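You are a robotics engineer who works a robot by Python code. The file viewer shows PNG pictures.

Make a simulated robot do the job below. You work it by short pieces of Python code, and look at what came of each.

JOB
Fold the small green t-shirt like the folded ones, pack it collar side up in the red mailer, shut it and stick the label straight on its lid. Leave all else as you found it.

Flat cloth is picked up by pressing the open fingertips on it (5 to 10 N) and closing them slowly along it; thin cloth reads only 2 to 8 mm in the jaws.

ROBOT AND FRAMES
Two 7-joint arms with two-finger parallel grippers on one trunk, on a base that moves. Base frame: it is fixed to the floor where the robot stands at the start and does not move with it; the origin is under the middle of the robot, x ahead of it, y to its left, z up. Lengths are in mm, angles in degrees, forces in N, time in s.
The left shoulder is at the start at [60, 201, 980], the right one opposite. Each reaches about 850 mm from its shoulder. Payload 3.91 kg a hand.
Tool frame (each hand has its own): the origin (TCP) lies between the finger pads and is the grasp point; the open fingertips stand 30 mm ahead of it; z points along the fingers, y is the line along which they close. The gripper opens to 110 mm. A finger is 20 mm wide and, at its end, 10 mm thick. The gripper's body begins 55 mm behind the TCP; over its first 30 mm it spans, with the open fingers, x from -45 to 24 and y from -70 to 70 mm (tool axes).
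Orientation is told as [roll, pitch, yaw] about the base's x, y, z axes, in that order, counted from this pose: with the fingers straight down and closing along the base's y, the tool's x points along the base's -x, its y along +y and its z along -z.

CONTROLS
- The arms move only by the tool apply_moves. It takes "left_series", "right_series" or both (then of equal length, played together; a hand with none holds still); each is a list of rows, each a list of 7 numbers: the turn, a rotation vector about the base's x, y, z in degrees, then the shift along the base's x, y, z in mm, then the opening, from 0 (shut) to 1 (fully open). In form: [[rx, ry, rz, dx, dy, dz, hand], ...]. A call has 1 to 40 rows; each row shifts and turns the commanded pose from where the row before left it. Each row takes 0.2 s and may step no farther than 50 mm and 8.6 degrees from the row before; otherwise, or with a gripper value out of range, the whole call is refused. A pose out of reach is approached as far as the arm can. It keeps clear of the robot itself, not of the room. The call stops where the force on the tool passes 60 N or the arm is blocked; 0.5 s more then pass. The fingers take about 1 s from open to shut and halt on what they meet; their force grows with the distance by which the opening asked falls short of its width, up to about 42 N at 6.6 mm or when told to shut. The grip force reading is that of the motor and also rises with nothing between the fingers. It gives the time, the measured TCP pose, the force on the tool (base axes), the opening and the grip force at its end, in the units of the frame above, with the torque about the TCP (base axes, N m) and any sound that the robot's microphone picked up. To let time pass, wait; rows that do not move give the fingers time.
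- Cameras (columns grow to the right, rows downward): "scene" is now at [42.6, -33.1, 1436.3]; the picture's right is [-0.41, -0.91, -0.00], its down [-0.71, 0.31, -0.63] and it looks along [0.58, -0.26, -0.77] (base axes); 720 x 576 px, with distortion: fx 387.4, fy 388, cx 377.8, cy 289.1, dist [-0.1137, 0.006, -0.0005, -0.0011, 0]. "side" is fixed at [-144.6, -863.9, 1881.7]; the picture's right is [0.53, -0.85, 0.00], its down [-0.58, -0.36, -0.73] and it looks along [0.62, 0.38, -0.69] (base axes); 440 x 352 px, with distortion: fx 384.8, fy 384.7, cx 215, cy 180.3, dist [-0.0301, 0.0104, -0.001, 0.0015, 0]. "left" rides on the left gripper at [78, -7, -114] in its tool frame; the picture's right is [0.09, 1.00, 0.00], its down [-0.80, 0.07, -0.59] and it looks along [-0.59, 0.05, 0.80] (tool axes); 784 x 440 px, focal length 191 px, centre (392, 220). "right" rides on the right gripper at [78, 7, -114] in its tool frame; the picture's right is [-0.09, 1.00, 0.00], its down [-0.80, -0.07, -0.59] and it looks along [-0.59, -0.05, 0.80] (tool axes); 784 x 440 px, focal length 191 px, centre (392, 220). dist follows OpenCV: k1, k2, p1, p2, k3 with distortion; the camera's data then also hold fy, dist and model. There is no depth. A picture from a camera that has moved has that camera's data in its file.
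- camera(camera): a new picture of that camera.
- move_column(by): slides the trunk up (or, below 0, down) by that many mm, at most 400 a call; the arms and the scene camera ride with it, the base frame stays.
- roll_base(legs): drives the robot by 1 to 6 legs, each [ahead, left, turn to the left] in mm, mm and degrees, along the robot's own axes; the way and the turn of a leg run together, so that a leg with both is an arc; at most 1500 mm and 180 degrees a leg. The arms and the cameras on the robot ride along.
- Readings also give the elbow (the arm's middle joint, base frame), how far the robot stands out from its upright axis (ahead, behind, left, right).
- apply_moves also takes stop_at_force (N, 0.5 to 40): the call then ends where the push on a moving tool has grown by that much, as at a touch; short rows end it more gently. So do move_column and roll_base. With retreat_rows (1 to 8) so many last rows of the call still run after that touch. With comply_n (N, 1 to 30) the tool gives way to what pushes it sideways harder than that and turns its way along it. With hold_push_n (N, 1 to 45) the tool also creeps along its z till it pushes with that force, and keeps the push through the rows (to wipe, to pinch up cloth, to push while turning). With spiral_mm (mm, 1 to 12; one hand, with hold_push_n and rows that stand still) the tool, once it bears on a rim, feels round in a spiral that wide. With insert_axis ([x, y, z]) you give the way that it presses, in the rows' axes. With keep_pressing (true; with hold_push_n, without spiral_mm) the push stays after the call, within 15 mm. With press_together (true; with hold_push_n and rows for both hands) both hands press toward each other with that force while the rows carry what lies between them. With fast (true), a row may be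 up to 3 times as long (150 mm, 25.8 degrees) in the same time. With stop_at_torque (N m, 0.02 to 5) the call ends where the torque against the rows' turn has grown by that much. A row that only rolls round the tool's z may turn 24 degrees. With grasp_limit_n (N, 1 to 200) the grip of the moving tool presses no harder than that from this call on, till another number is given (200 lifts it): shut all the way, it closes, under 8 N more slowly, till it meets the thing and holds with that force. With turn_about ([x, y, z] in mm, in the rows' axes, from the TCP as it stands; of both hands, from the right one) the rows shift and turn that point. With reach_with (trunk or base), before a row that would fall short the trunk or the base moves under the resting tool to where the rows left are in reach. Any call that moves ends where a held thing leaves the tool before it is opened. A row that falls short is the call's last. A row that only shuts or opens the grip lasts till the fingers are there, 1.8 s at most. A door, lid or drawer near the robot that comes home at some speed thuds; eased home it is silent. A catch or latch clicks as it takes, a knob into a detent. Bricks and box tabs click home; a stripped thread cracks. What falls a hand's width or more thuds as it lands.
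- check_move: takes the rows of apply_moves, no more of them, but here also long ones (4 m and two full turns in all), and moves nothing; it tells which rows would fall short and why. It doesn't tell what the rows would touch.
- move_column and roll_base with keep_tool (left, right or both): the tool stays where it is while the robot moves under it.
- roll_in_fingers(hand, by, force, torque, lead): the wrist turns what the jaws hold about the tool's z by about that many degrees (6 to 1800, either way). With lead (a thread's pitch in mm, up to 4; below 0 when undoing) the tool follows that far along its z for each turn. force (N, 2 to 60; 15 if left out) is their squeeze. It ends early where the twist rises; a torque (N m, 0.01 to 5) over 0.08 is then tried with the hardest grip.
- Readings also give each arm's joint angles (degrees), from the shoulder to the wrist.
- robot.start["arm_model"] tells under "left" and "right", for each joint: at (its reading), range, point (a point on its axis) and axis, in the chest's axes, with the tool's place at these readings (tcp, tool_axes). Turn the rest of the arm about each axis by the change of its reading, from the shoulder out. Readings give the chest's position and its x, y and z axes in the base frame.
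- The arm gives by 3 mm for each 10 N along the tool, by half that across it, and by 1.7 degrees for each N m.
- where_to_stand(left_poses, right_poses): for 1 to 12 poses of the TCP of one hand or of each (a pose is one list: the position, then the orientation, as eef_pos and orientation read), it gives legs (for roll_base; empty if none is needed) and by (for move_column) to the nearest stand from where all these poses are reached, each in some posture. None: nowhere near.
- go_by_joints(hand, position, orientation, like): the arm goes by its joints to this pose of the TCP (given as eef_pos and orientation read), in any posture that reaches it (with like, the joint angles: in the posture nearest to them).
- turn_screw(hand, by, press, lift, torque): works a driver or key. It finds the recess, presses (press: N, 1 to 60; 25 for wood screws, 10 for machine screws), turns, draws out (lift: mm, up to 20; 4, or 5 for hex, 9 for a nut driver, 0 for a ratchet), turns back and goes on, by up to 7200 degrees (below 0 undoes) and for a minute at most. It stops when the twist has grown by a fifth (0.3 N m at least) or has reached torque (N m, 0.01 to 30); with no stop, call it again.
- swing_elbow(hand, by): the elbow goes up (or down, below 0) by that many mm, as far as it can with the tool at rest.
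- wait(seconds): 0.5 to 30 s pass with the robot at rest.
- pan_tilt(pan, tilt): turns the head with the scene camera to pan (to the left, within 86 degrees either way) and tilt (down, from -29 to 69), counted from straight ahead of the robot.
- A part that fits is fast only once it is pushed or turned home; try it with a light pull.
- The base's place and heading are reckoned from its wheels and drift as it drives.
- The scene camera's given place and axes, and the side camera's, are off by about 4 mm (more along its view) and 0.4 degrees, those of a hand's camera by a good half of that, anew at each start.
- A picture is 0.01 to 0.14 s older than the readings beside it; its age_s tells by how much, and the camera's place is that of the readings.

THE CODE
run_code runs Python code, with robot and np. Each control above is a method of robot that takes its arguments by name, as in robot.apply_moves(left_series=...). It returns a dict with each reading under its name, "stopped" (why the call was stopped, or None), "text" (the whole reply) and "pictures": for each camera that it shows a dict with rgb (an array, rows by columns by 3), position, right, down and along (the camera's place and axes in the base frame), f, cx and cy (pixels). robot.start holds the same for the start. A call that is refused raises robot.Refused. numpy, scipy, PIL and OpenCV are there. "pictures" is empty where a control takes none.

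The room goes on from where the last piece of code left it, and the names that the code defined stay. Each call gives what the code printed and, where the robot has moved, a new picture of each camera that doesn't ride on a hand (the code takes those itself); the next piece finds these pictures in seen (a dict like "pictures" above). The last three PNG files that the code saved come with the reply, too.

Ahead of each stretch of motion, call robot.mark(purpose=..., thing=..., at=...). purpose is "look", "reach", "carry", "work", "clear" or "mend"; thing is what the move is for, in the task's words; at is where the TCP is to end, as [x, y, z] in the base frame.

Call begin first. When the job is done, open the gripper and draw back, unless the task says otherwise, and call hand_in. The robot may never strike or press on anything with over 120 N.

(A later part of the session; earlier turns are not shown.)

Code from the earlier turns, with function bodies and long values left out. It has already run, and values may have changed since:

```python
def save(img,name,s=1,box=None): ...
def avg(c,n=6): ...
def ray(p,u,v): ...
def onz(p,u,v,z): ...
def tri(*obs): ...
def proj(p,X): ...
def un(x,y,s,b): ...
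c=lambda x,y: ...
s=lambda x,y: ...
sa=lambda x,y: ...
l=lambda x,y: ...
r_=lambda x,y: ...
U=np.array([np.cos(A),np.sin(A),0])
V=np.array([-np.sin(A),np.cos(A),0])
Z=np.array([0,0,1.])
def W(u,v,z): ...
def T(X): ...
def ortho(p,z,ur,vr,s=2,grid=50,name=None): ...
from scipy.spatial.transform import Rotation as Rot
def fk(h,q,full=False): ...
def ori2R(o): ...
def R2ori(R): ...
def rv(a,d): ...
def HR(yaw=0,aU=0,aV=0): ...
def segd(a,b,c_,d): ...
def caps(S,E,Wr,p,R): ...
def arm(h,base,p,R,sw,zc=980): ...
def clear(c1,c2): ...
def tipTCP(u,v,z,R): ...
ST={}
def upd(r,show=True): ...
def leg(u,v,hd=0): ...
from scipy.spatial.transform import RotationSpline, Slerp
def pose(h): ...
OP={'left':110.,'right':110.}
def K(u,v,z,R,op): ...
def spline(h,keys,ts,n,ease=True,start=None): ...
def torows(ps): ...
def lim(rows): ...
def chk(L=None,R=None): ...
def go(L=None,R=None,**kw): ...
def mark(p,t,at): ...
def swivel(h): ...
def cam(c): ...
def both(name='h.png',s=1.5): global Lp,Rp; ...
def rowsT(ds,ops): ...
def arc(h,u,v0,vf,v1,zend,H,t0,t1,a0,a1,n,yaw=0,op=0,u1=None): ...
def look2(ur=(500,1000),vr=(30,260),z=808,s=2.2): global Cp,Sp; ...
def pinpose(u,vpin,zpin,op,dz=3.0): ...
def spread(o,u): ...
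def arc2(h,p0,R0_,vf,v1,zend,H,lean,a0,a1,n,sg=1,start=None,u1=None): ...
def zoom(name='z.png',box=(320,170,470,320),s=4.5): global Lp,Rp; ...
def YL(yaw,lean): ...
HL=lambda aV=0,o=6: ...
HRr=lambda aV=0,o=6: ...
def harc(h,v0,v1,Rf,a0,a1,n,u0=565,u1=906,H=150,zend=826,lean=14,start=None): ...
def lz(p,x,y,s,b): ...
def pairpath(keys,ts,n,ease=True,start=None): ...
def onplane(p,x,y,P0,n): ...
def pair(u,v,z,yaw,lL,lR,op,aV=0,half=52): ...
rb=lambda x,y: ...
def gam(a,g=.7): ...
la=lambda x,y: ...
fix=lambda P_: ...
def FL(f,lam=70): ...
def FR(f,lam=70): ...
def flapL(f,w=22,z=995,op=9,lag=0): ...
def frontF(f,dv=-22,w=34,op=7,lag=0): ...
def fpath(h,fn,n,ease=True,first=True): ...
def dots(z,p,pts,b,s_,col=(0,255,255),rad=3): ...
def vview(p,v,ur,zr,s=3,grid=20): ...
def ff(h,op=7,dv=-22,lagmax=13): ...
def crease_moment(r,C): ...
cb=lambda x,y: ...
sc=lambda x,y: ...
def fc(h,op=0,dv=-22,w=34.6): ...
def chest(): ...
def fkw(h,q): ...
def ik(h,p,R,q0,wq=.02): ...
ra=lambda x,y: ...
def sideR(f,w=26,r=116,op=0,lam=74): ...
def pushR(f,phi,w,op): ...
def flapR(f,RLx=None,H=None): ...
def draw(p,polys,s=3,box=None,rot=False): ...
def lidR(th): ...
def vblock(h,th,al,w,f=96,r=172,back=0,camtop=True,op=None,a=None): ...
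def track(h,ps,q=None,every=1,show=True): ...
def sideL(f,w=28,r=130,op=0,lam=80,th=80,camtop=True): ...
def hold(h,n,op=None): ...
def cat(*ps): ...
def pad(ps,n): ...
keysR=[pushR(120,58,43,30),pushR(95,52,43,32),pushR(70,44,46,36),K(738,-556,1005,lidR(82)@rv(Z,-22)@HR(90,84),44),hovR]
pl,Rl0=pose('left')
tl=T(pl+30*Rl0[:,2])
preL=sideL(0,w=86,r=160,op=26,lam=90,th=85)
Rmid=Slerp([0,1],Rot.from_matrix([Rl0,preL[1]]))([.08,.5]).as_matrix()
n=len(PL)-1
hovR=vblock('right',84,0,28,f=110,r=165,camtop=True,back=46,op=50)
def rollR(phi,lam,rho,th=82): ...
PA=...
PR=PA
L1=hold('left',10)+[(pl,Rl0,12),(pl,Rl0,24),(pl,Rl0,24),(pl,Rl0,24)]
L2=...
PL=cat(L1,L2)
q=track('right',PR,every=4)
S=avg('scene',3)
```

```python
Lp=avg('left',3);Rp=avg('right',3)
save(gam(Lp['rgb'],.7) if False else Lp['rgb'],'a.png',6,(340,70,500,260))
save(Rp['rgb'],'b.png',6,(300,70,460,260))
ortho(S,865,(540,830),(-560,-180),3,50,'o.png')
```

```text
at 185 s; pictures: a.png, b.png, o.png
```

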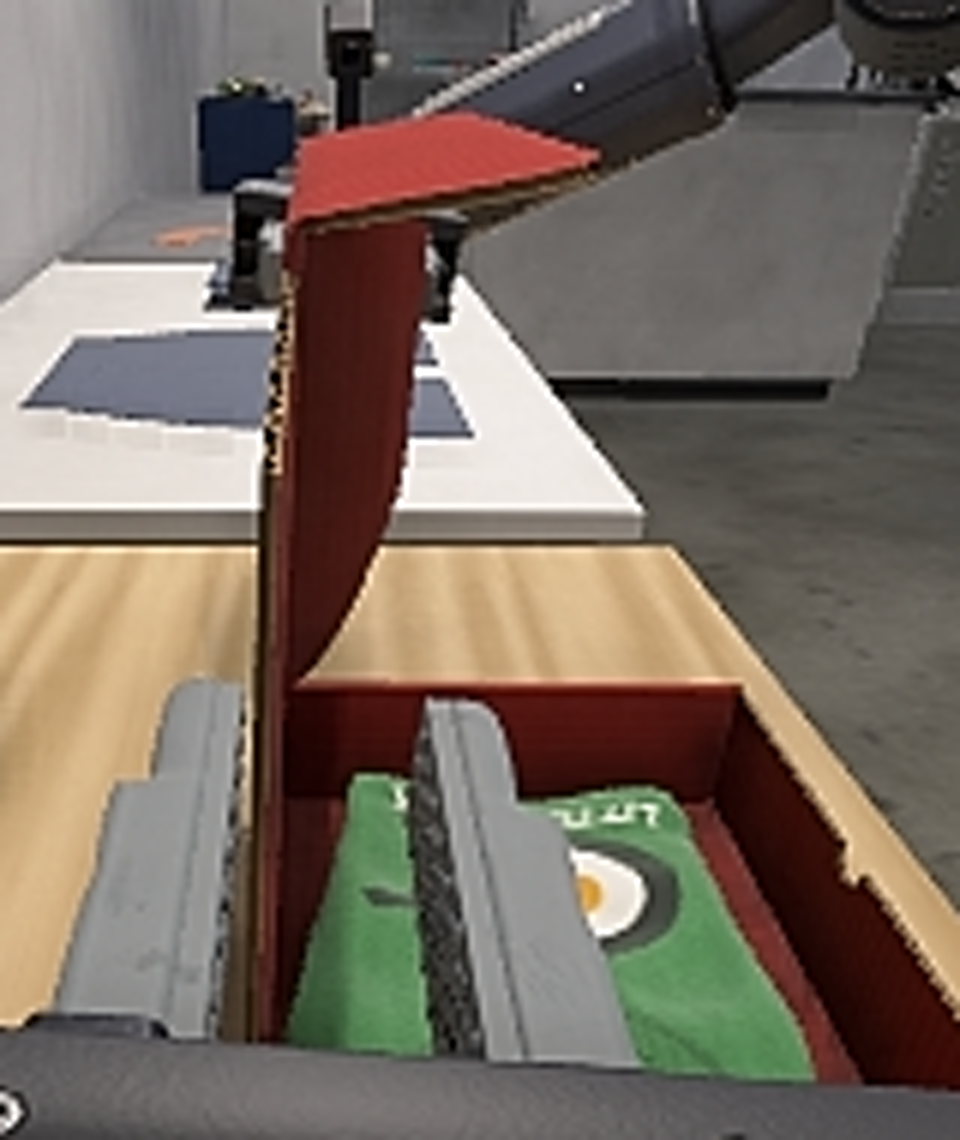

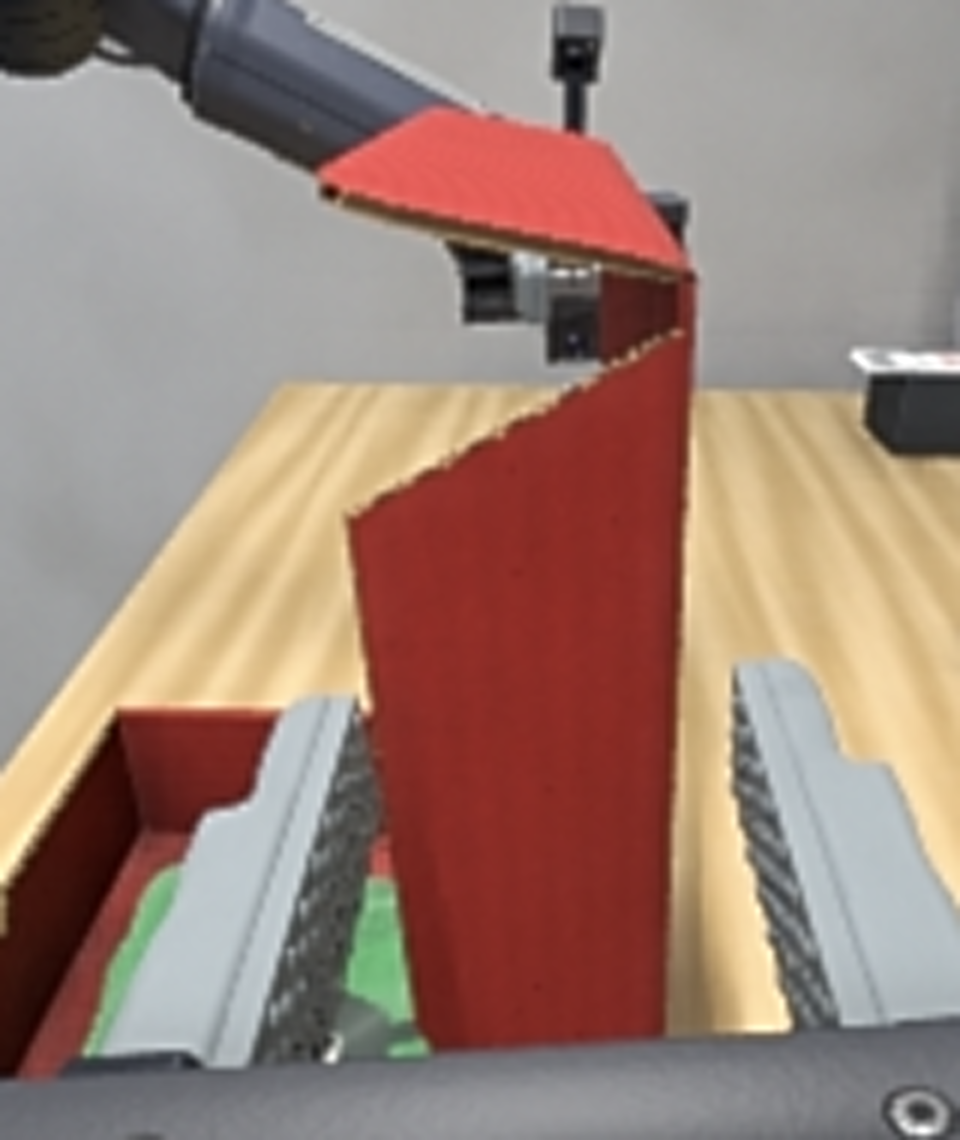

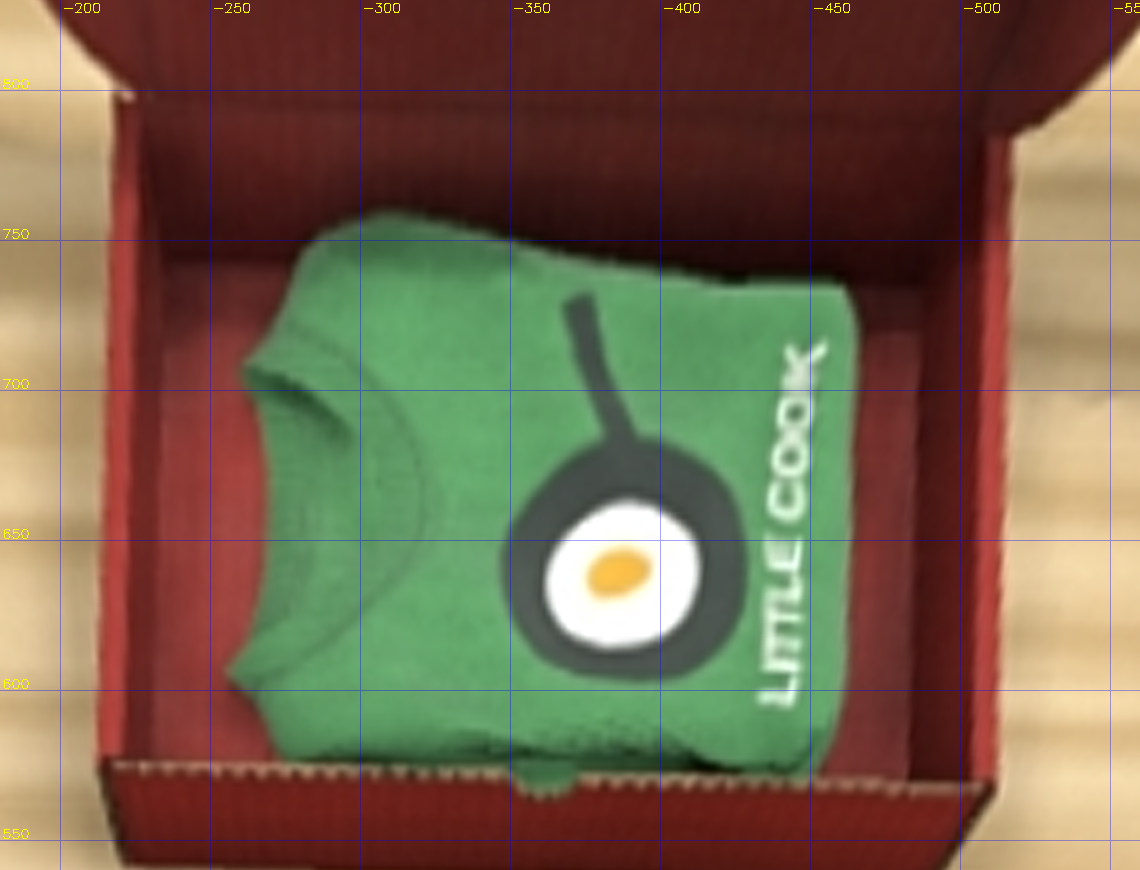

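```python
def zp(x,y,s,o): return ((x+.5)/s-.5+o[0],(y+.5)/s-.5+o[1])
s_=lambda x,y:(S,*zp(x,y,4,(240,70)));l_=lambda x,y:(Lp,*zp(x,y,6,(340,70)));r_=lambda x,y:(Rp,*zp(x,y,6,(300,70)))
pts={'lidTL':[s_(364,143),l_(292,225),r_(606,146)],'lidTR':[s_(1076,158),r_(690,275),l_(302,146)],
'LflapC':[s_(238,196),l_(268,472)],'RflapC':[s_(1132,300),r_(352,518)],'RflapTop':[s_(1076,178),r_(682,331)],
'ffR':[s_(1062,224),r_(322,182),l_(470,114)],'ffL':[s_(392,206),l_(598,158),r_(432,108)],
'FLin':[s_(360,908),r_(120,712)],'FRin':[s_(1031,918),l_(738,688)],'HR':[s_(970,540),l_(292,686)]}
P={}
for k,o in pts.items():
    X,e=tri(*o);P[k]=X;print(k,T(X),e)
```

```text
lidTL [ 785.2 -230.9 1083.3] [1.0, 1.4, 0.7]
lidTR [ 779.8 -506.  1082.5] [1.2, 1.4, 2.4]
LflapC [ 790.5 -177.4 1056.9] [1.7, 1.7]
RflapC [ 732.6 -525.3 1055.3] [1.5, 1.5]
RflapTop [ 778.5 -507.7 1076.7] [0.7, 0.7]
ffR [ 724.3 -485.6 1091.6] [1.2, 3.3, 3.5]
ffL [ 729.8 -245.5 1092.6] [1.2, 1.9, 1.3]
FLin [ 577.3 -218.6  867.2] [2.5, 2.5]
FRin [ 570.3 -505.6  861.1] [0.1, 0.1]
HR [ 786.7 -512.2  863. ] [1.8, 1.8]
at 185 s; pictures: none, as the robot has not moved
```

```python
byaw=-1.2;BY=rv(Z,byaw);HM=W(793,-368,866)
th0=87.5
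def off(k,d): return (k[0]+W(*d),k[1],k[2])
PL=spline('left',[off(sideL(0,w=66,r=160,op=24,lam=90,th=th0),(1.5,0,0)),off(sideL(0,w=32,r=160,op=20,lam=90,th=th0),(1.5,0,0))],[1,2],7)
PL=PL+[(PL[-1][0],PL[-1][1],0)]
VB=dict(w=27,f=113,r=165)
PR=pad(spline('right',[vblock('right',th0,6,back=30,op=32,**VB)],[1],7),8)
r=chk(PL,PR)
def sm(s,a,b): x=np.clip((s-a)/(b-a),0,1);return x*x*(3-2*x)
thf=lambda s: th0-4.5*sm(s,.3,1)
fL=lambda s: off(sideL(62*np.clip((s-.2)/.8,0,1),w=32,r=160,op=0,lam=90,th=thf(s)),(1.5*(1-s),0,0))
fR=lambda s: vblock('right',thf(s),6+3*sm(s,.3,1),back=30*(1-sm(s,0,.36)),op=32-7*sm(s,0,.36),**VB)
BL_=fpath('left',fL,18,first=False);BR_=fpath('right',fR,18,first=False)
print(T(BR_[-1][0]+30*BR_[-1][1][:,2]),vblock('right',83,9,**VB)[2])
r=chk(cat(PL,BL_),cat(PR,BR_))
q=track('left',cat(PL,BL_),every=4);q=track('right',cat(PR,BR_),every=4)
```

```text
L (np.float64(12.4), np.float64(0.9))
R (np.float64(4.5), np.float64(1.3))
every row is in reach
[ 759.4 -492.8 1028.4] 25.163434680458188
L (np.float64(12.4), np.float64(4.9))
R (np.float64(7.6), np.float64(1.3))
every row is in reach
0 [ 782.3 -146.9 1026.6] op 26.0 [24. 50. 13. 61. 56. 94. 62.] 0.0 elb [ 500.   75. 1147.]
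4 [ 791.8 -170.4 1025.8] op 23.2 [21. 51. 13. 61. 57. 91. 65.] 0.0 elb [ 508.   64. 1145.]
8 [ 791.1 -199.4 1025.8] op 0 [19. 51. 14. 64. 58. 87. 64.] 0.0 elb [ 511.   55. 1150.]
12 [ 790.8 -199.4 1025.8] op 0 [19. 51. 14. 64. 58. 87. 64.] 0.0 elb [ 510.   55. 1151.]
16 [ 779.  -200.8 1025.3] op 0 [23. 39. 15. 89. 71. 68. 49.] 0.0 elb [ 457.   71. 1199.]
20 [ 763.1 -205.5 1023.6] op 0 [ 25.  30.  18. 110.  99.  55.  22.] 0.0 elb [ 418.   71. 1228.]
24 [ 750.4 -213.2 1021.6] op 0 [ 17.  28.  18. 126. 140.  58. -10.] 0.0 elb [ 415.   50. 1243.]
26 [ 748.6 -215.5 1021.4] op 0 [ 14.  29.  18. 128. 150.  61. -17.] 0.0 elb [ 420.   42. 1244.]
0 [ 760.4 -539.8 1030.7] op 50.0 [ 24.  48.  -4.  57.  66. 108.  59.] 0.0 elb [ 488. -672. 1155.]
4 [ 768.9 -530.2 1030.6] op 39.3 [ 22.  52.  -3.  51.  65. 111.  64.] 0.0 elb [ 503. -666. 1140.]
8 [ 774.8 -523.6 1030.5] op 32.0 [ 21.  55.  -3.  46.  65. 113.  68.] 0.0 elb [ 514. -661. 1128.]
12 [ 773.4 -507.8 1030.4] op 28.3 [ 20.  53.  -3.  50.  65. 111.  66.] 0.0 elb [ 512. -655. 1137.]
16 [ 771.  -493.6 1030.2] op 25.0 [ 19.  52.  -3.  52.  65. 109.  65.] 0.0 elb [ 511. -651. 1144.]
20 [ 764.8 -493.2 1029.4] op 25.0 [ 19.  52.  -3.  53.  64. 110.  62.] 0.0 elb [ 510. -651. 1144.]
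24 [ 759.7 -492.8 1028.5] op 25.0 [ 18.  52.  -3.  53.  63. 111.  60.] 0.0 elb [ 510. -650. 1145.]
26 [ 759.4 -492.8 1028.4] op 25.0 [ 18.  52.  -3.  53.  63. 111.  60.] 0.0 elb [ 510. -650. 1145.]
at 185 s; pictures: scene, side
```

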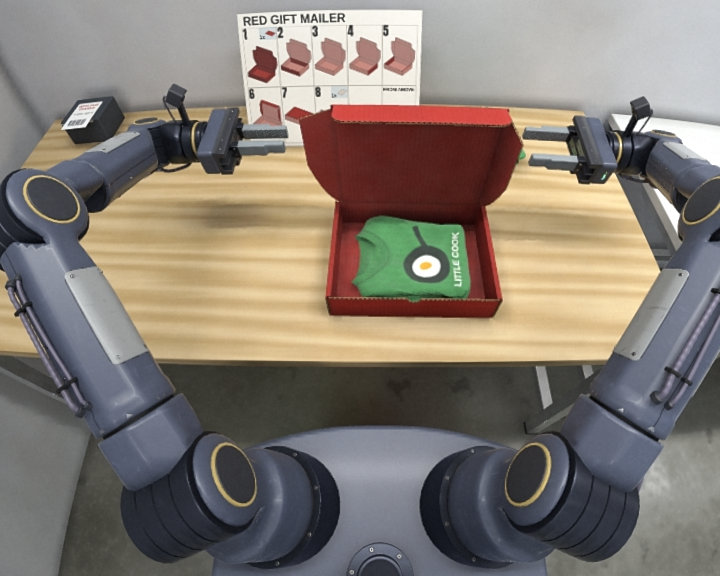

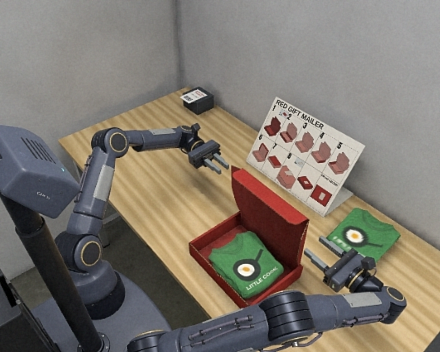

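```python
PR=pad(spline('right',[off(vblock('right',th0,6,back=30,op=36,**VB),(-2,0,0))],[1],7),8)
mark('reach',"the mailer lid's left side flap",PL[-1][0])
r=go(PL,PR)
both()
```

```text
t 187.9 stopped None base [91.4, -345.7, -19.6] chest [93.2, -346.5, 978.1]
left T [ 792.2 -169.1 1026.8] tip [ 791.5 -199.1 1026.8] ori [-90.5, 87.5, -20.9] F [-0.1 -0.3  0.2] open 2.2 grip 42.0 q [18.9, 50.6, 14.0, 63.4, 57.4, 87.9, 64.2] elb [ 508.    54.3 1151. ]
right T [ 774.8 -553.6 1031.2] tip [ 772.3 -523.7 1031.1] ori [83.8, 87.6, -20.4] F [ 0.9 -0.1 -2. ] open 35.9 grip 0.0 q [23.5, 53.6, 2.9, 47.7, 60.8, 110.5, 68.2] elb [ 505.  -671.1 1129. ]
  >> ["left joints allow a turn about the tool's z of: [290.0, -110.0]", "right joints allow a turn about the tool's z of: [100.0, -250.0]"]
at 188 s; pictures: scene, side, h.png
```

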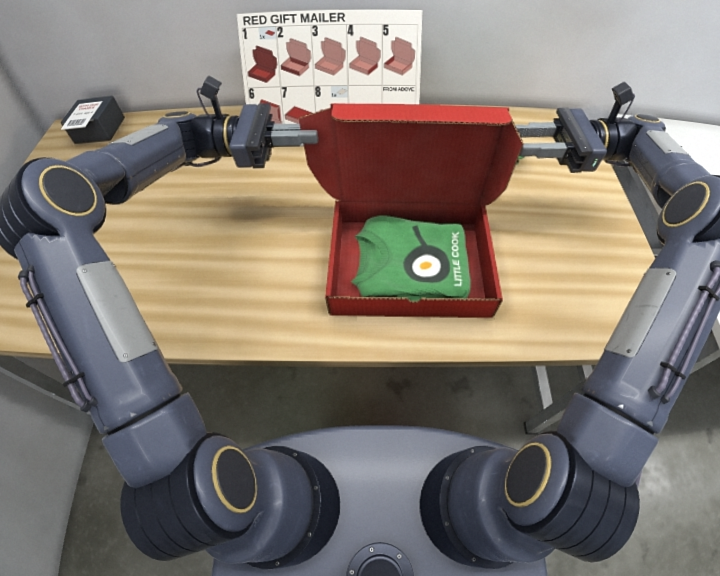

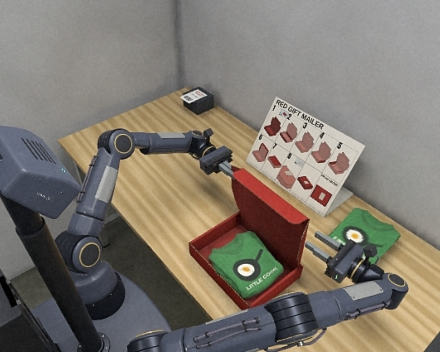

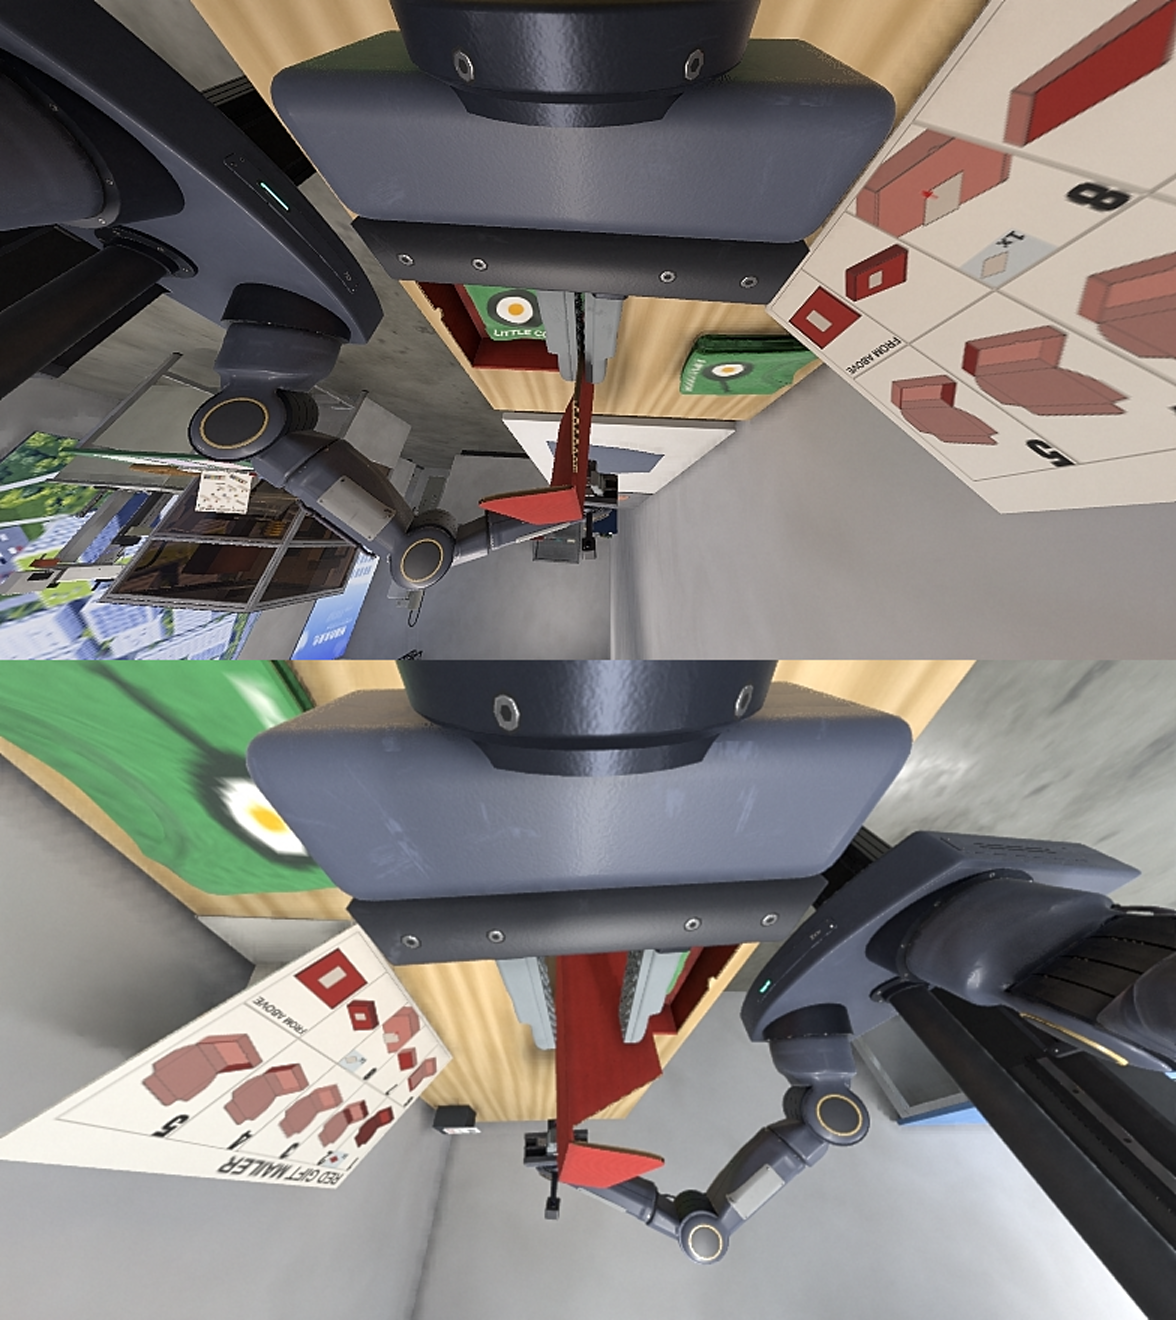

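```python
Rp=avg('right',3);S=avg('scene',3)
save(Rp['rgb'],'b.png',6,(300,70,460,260));save(S['rgb'],'s.png',8,(470,90,580,200))
p,R=pose('right')
def toolxy(p_,x,y,h,zt):
    pp,R=pose(h);X=onplane(p_,x,y,pp+R[:,2]*zt,R[:,2]);return R.T@(X-pp),T(X)
```

```text
at 188 s; pictures: b.png, s.png
```

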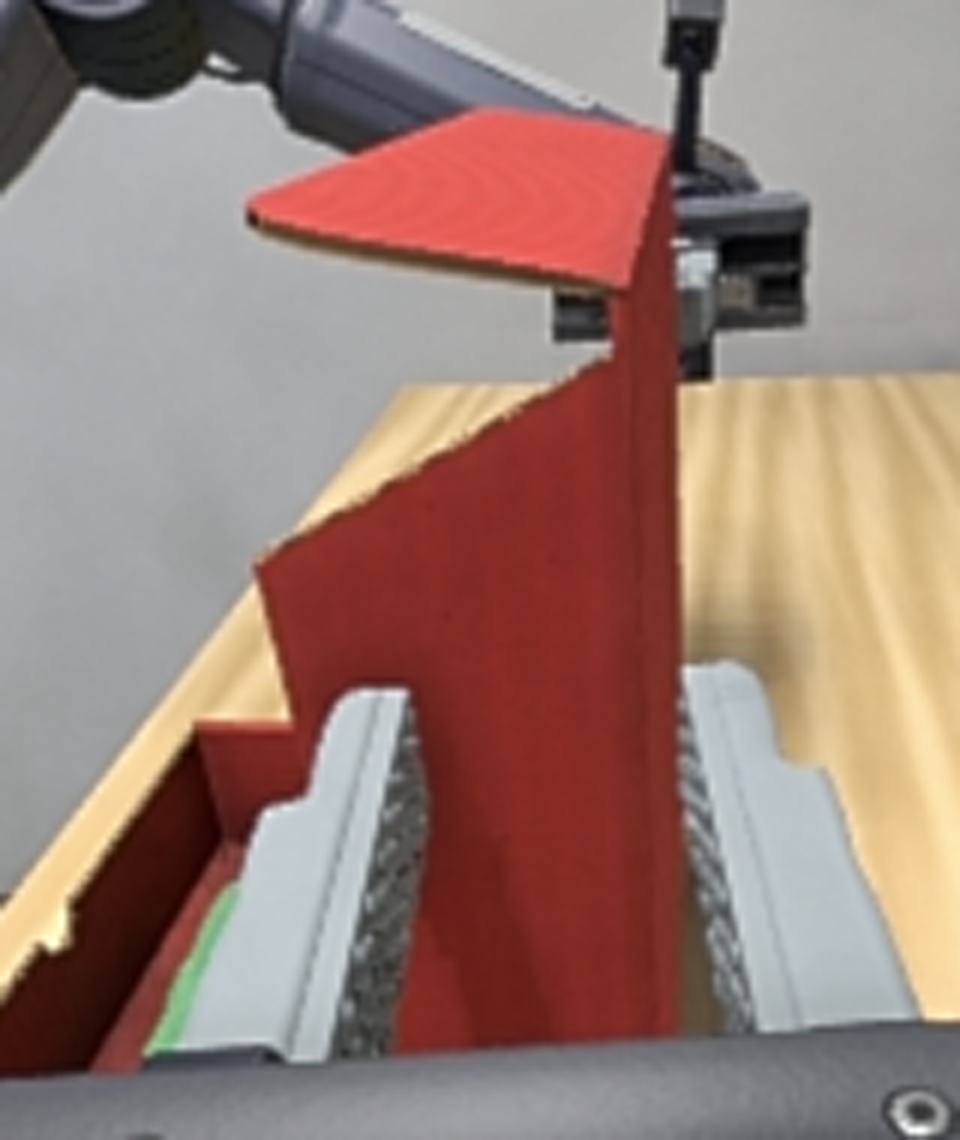

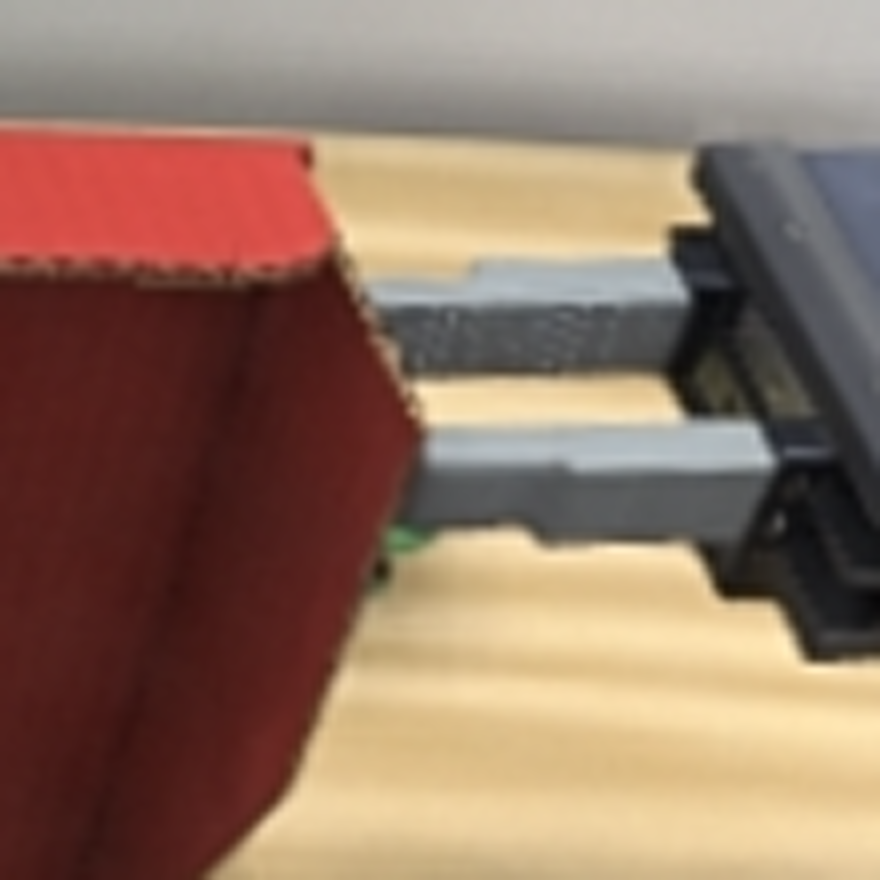

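```python
fR=lambda s: off(vblock('right',thf(s),6+3*sm(s,.3,1),back=30*(1-sm(s,0,.32)),op=36-11*sm(s,.2,.45),**VB),(-2+1*sm(s,.2,.5),0,0))
BL_=fpath('left',fL,18,first=False);BR_=fpath('right',fR,18,first=False)
mark('work',"the mailer lid's left side flap",BL_[-1][0])
r=go(BL_,BR_)
both()
S=avg('scene',3);save(S['rgb'],'s.png',4,(220,70,580,330))
```

```text
t 192.1 stopped None base [91.4, -345.7, -19.6] chest [92.7, -346.4, 978.1]
left T [ 722.  -199.6 1018.8] tip [ 748.1 -214.1 1021.9] ori [-150.4, 83.1, -18.3] F [0.8 4.2 1.7] open 2.2 grip 42.1 q [17.2, 28.5, 22.1, 128.7, 150.4, 59.9, -18.3] elb [ 414.4   49.6 1241. ]
right T [ 762.5 -524.3 1029.5] tip [ 758.7 -494.6 1028.8] ori [78.7, 83.2, -22.9] F [ 1.2 -3.4 -2.4] open 24.5 grip 0.5 q [21.3, 51.2, 3.4, 53.8, 58.4, 108.2, 61.2] elb [ 501.1 -663.  1144. ]
  >> ["left joints allow a turn about the tool's z of: [220.0, -230.0]", "right joints allow a turn about the tool's z of: [110.0, -280.0]"]
at 192 s; pictures: scene, side, h.png, s.png
```

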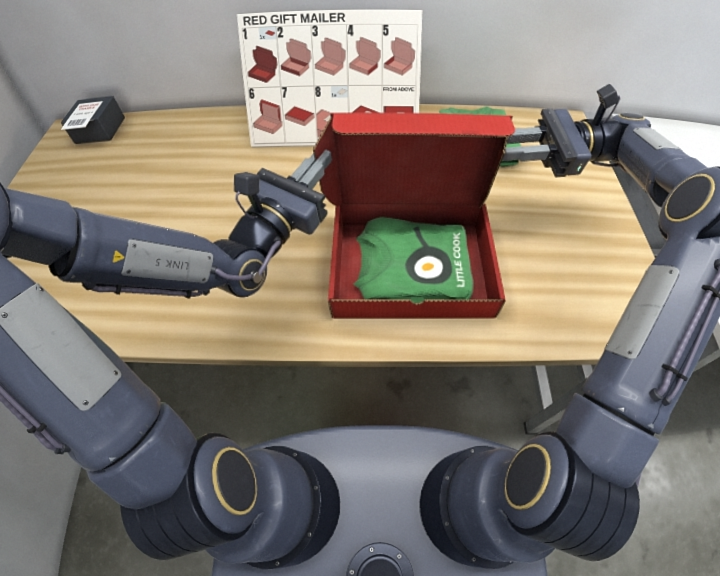

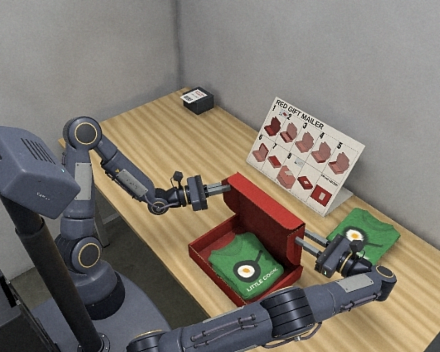

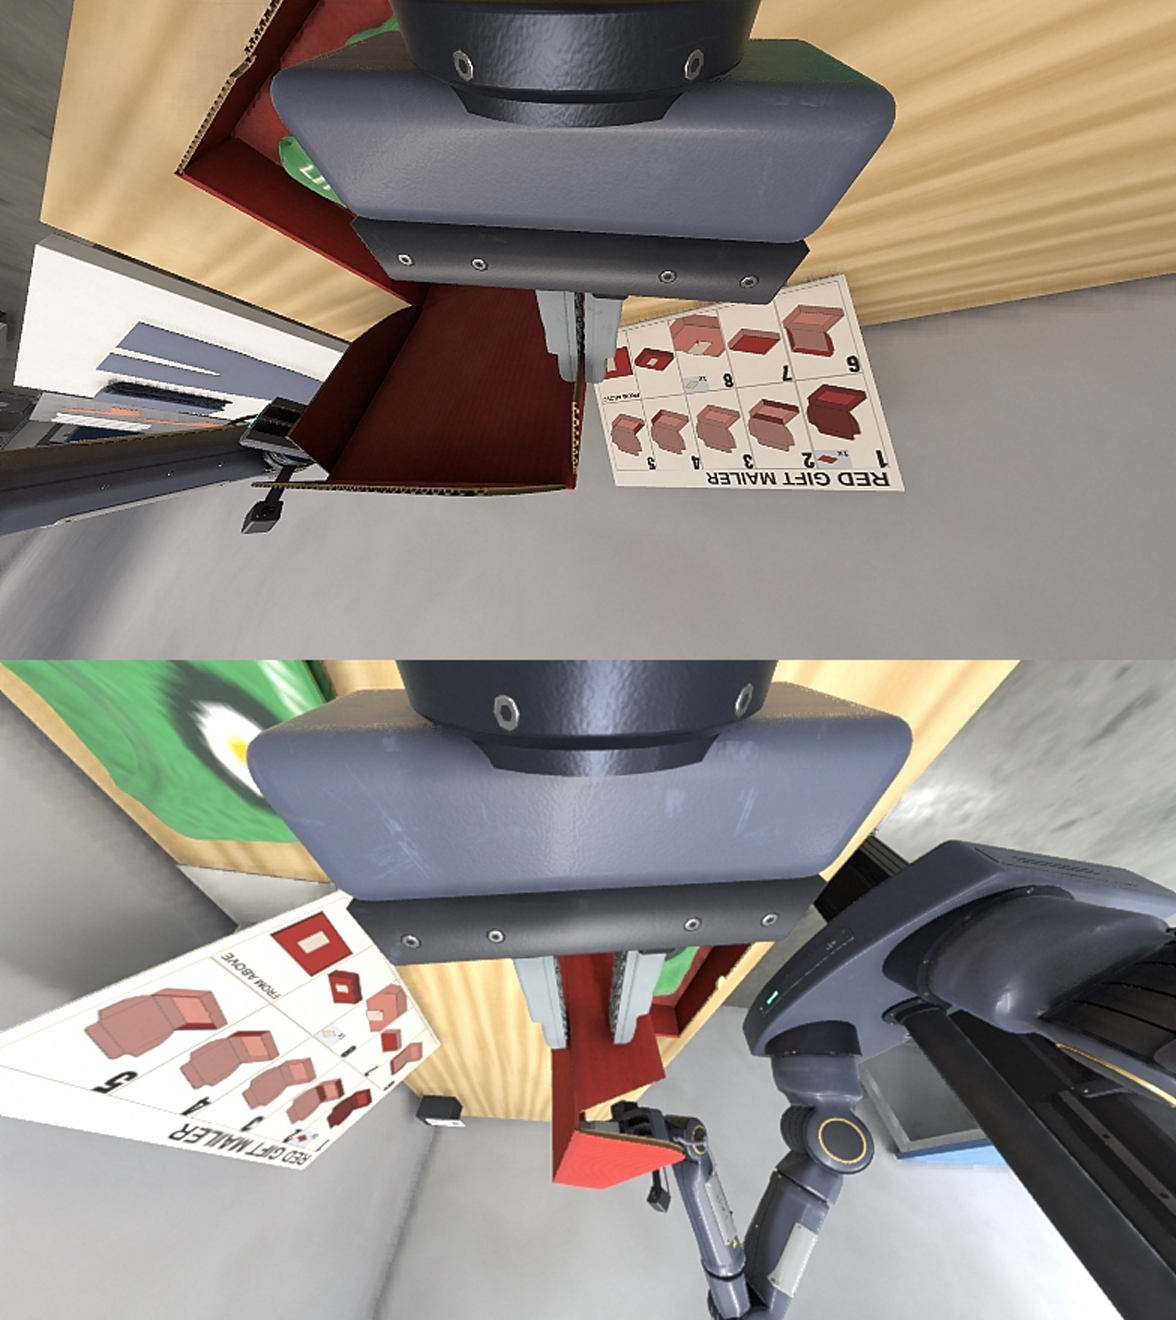

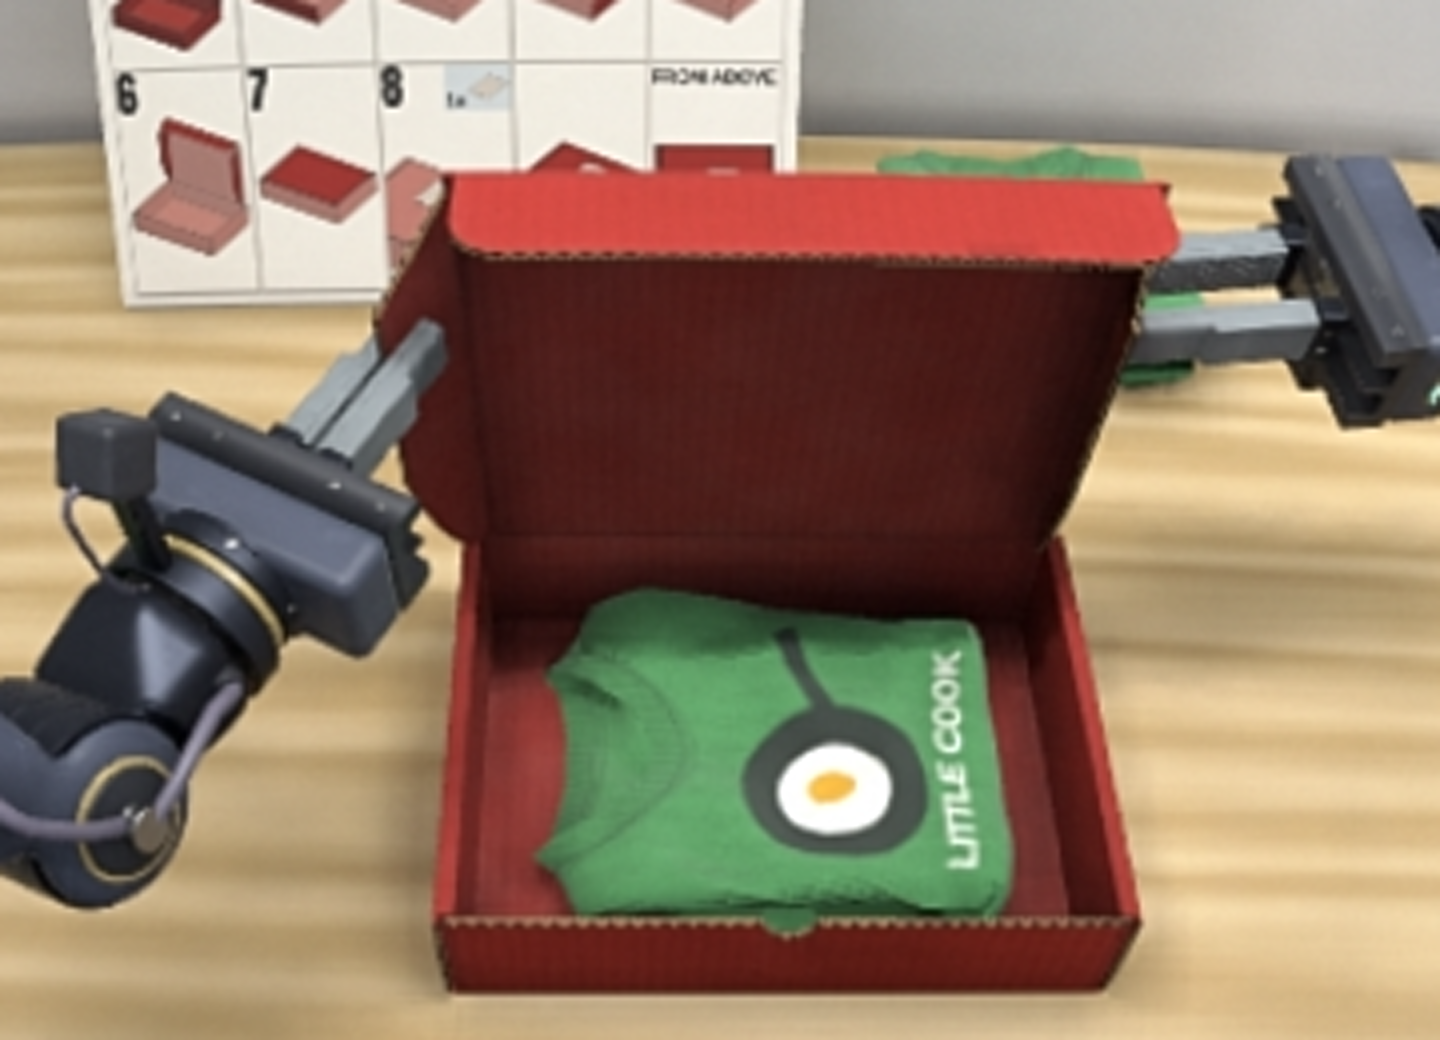

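```python
Lp=avg('left',3);Rp=avg('right',3)
ortho(S,865,(540,830),(-560,-180),3,50,'o.png')
save(Lp['rgb'],'a.png',3,(340,70,700,360));save(Rp['rgb'],'b.png',6,(300,70,460,260))
```

```text
at 192 s; pictures: o.png, a.png, b.png
```

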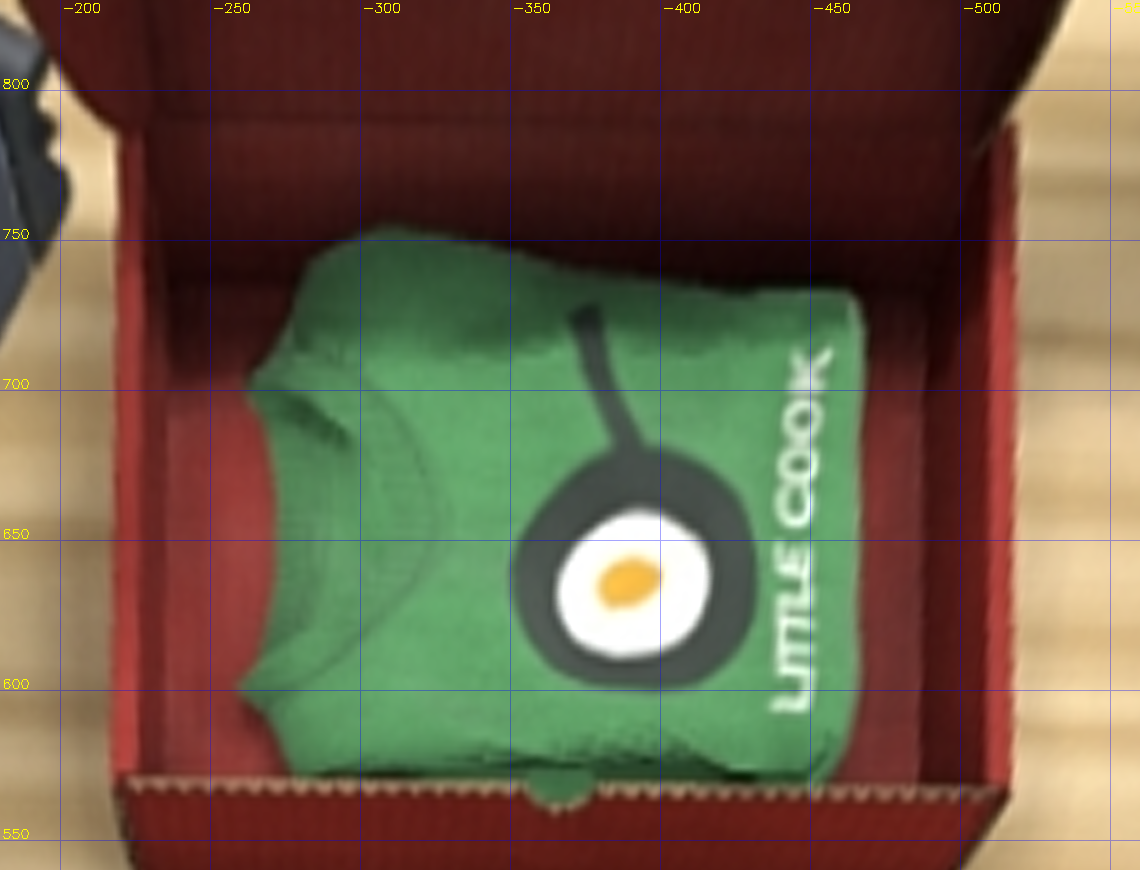

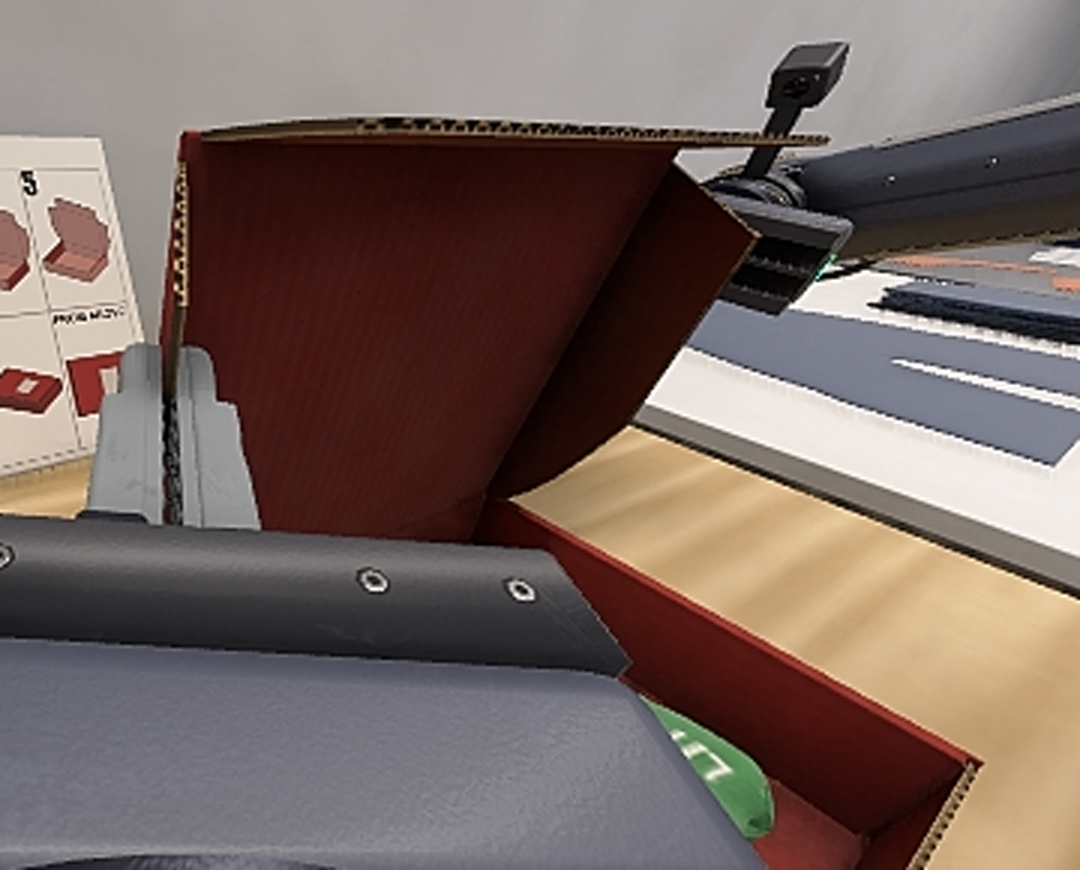

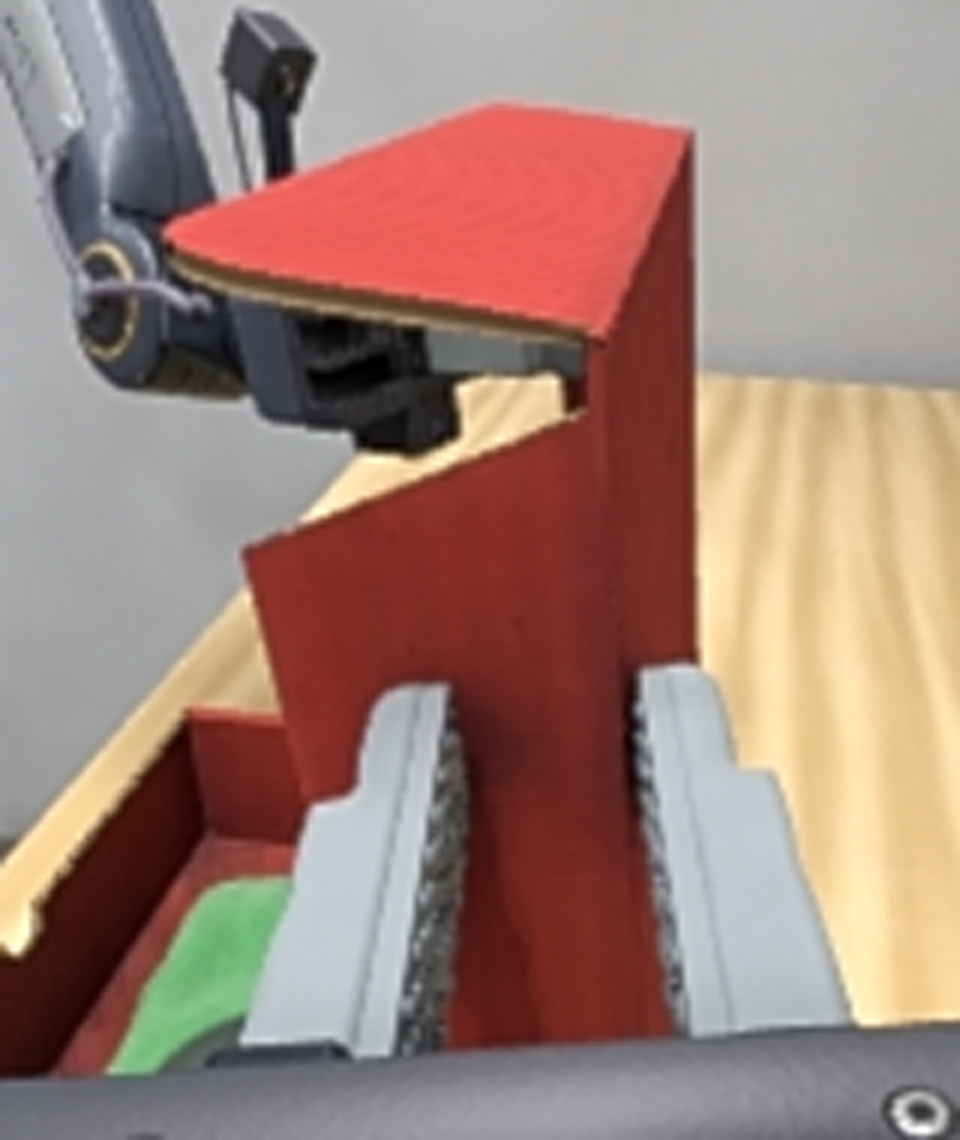

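```python
s_=lambda x,y:(S,*zp(x,y,4,(220,70)));l_=lambda x,y:(Lp,*zp(x,y,3,(340,70)));r_=lambda x,y:(Rp,*zp(x,y,6,(300,70)))
pts={'lidTL':[s_(445,178),l_(187,135),r_(692,132)],'lidTR':[s_(1170,187),r_(604,340)],
'LflapC':[s_(375,312),l_(182,305)],'RflapC':[r_(245,551),l_(757,236)],'FRin':[s_(1122,918),l_(975,763)],'FLin':[s_(454,917),r_(190,712)]}
for k,o in pts.items():
    X,e=tri(*o);P[k]=X;print(k,T(X),e)
```

```text
lidTL [ 765.3 -231.4 1081.4] [1.2, 1.6, 1.3]
lidTR [ 764.2 -508.5 1082. ] [1.4, 1.4]
LflapC [ 726.5 -205.8 1048.9] [1.0, 1.0]
RflapC [ 715.  -484.1 1048.1] [0.7, 0.7]
FRin [ 570.3 -510.8  860.3] [0.4, 0.4]
FLin [ 571.9 -224.5  867.8] [3.0, 3.0]
at 192 s; pictures: none, as the robot has not moved
```

```python
byaw=-.4;BY=rv(Z,byaw);HM=W(789,-369.3,866);th1=83.7
def pushL(f,phi,op,th,w=32,r=160):
    Rl=lidR(th);Rf=Rl@rv(Z,f);Rh=Rl@rv(Z,phi)
    Q=HM+Rl@V*137+Rl@Z*r+Rf@V*w+Rf@U*1.3
    return K(*T(Q-Rh@U*op/2),Rh@HR(90,-90),op)
k=pushL(59,60,2.6,th1);print('model now',T(k[0]+30*k[1][:,2]),R2ori(k[1]),'real',T(pose('left')[0]+30*pose('left')[1][:,2]),ST['left_orientation'])
fs=np.interp(np.arange(19),[0,2,5,13,18],[59,59,66,96,101]);ph=np.interp(np.arange(19),[0,3,6,16,18],[60,60,56,17,14])
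opg=np.interp(np.arange(19),[0,1,2,3,7,18],[2.6,2.6,9,15,26,26])   # where the jaws really are
opc=np.interp(np.arange(19),[0,1,2,6,18],[0,15,15,26,26])           # what is asked, a row earlier
CL=[(*pushL(f,p_,o,th1)[:2],c) for f,p_,o,c in zip(fs,ph,opg,opc)]
pr,Rr=pose('right');sq=np.interp(np.arange(19),[0,4,14,18],[0,0,3,3])
CR=[(pr+V*x,Rr,25) for x in sq]
r=chk(CL,CR);q=track('left',CL,every=3)
C=HM+lidR(th1)@(V*137+Z*160);pL=pose('left')[0]
print('crease moment',(np.array(ST['left_ft_torque'])+np.cross((pL-C)/1000,ST['left_ft_force']))@(lidR(th1)@Z))
```

```text
model now [ 745.3 -215.5 1022. ] [-150.    83.7  -19.4] real [ 748.1 -214.1 1021.9] [-150.4, 83.1, -18.3]
L (np.float64(4.3), np.float64(3.9))
R (np.float64(0.3), np.float64(0.0))
every row is in reach
0 [ 745.3 -215.5 1022. ] op 0.0 [ 18.  28.  22. 128. 148.  58. -17.] 0.0 elb [ 414.   52. 1241.]
3 [ 741.5 -222.  1021.6] op 17.8 [ 17.  28.  23. 129. 150.  59. -18.] 0.0 elb [ 416.   49. 1241.]
6 [ 736.6 -229.3 1021.1] op 26.0 [ 18.  28.  23. 128. 144.  57. -14.] 0.0 elb [ 414.   53. 1241.]
9 [ 731.9 -234.7 1020.6] op 26.0 [ 23.  28.  23. 123. 121.  53.   1.] 0.0 elb [ 409.   65. 1236.]
12 [ 729.6 -238.8 1020.3] op 26.0 [ 25.  30.  22. 115.  99.  55.  18.] 0.0 elb [ 416.   71. 1228.]
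15 [ 728.6 -239.7 1020.2] op 26.0 [ 24.  33.  19. 105.  81.  61.  33.] 0.0 elb [ 431.   71. 1218.]
18 [ 728.3 -239.8 1020.2] op 26.0 [23. 36. 18. 99. 73. 66. 40.] 0.0 elb [ 444.   69. 1210.]
crease moment -0.15527757319794727
at 192 s; pictures: scene, side
```

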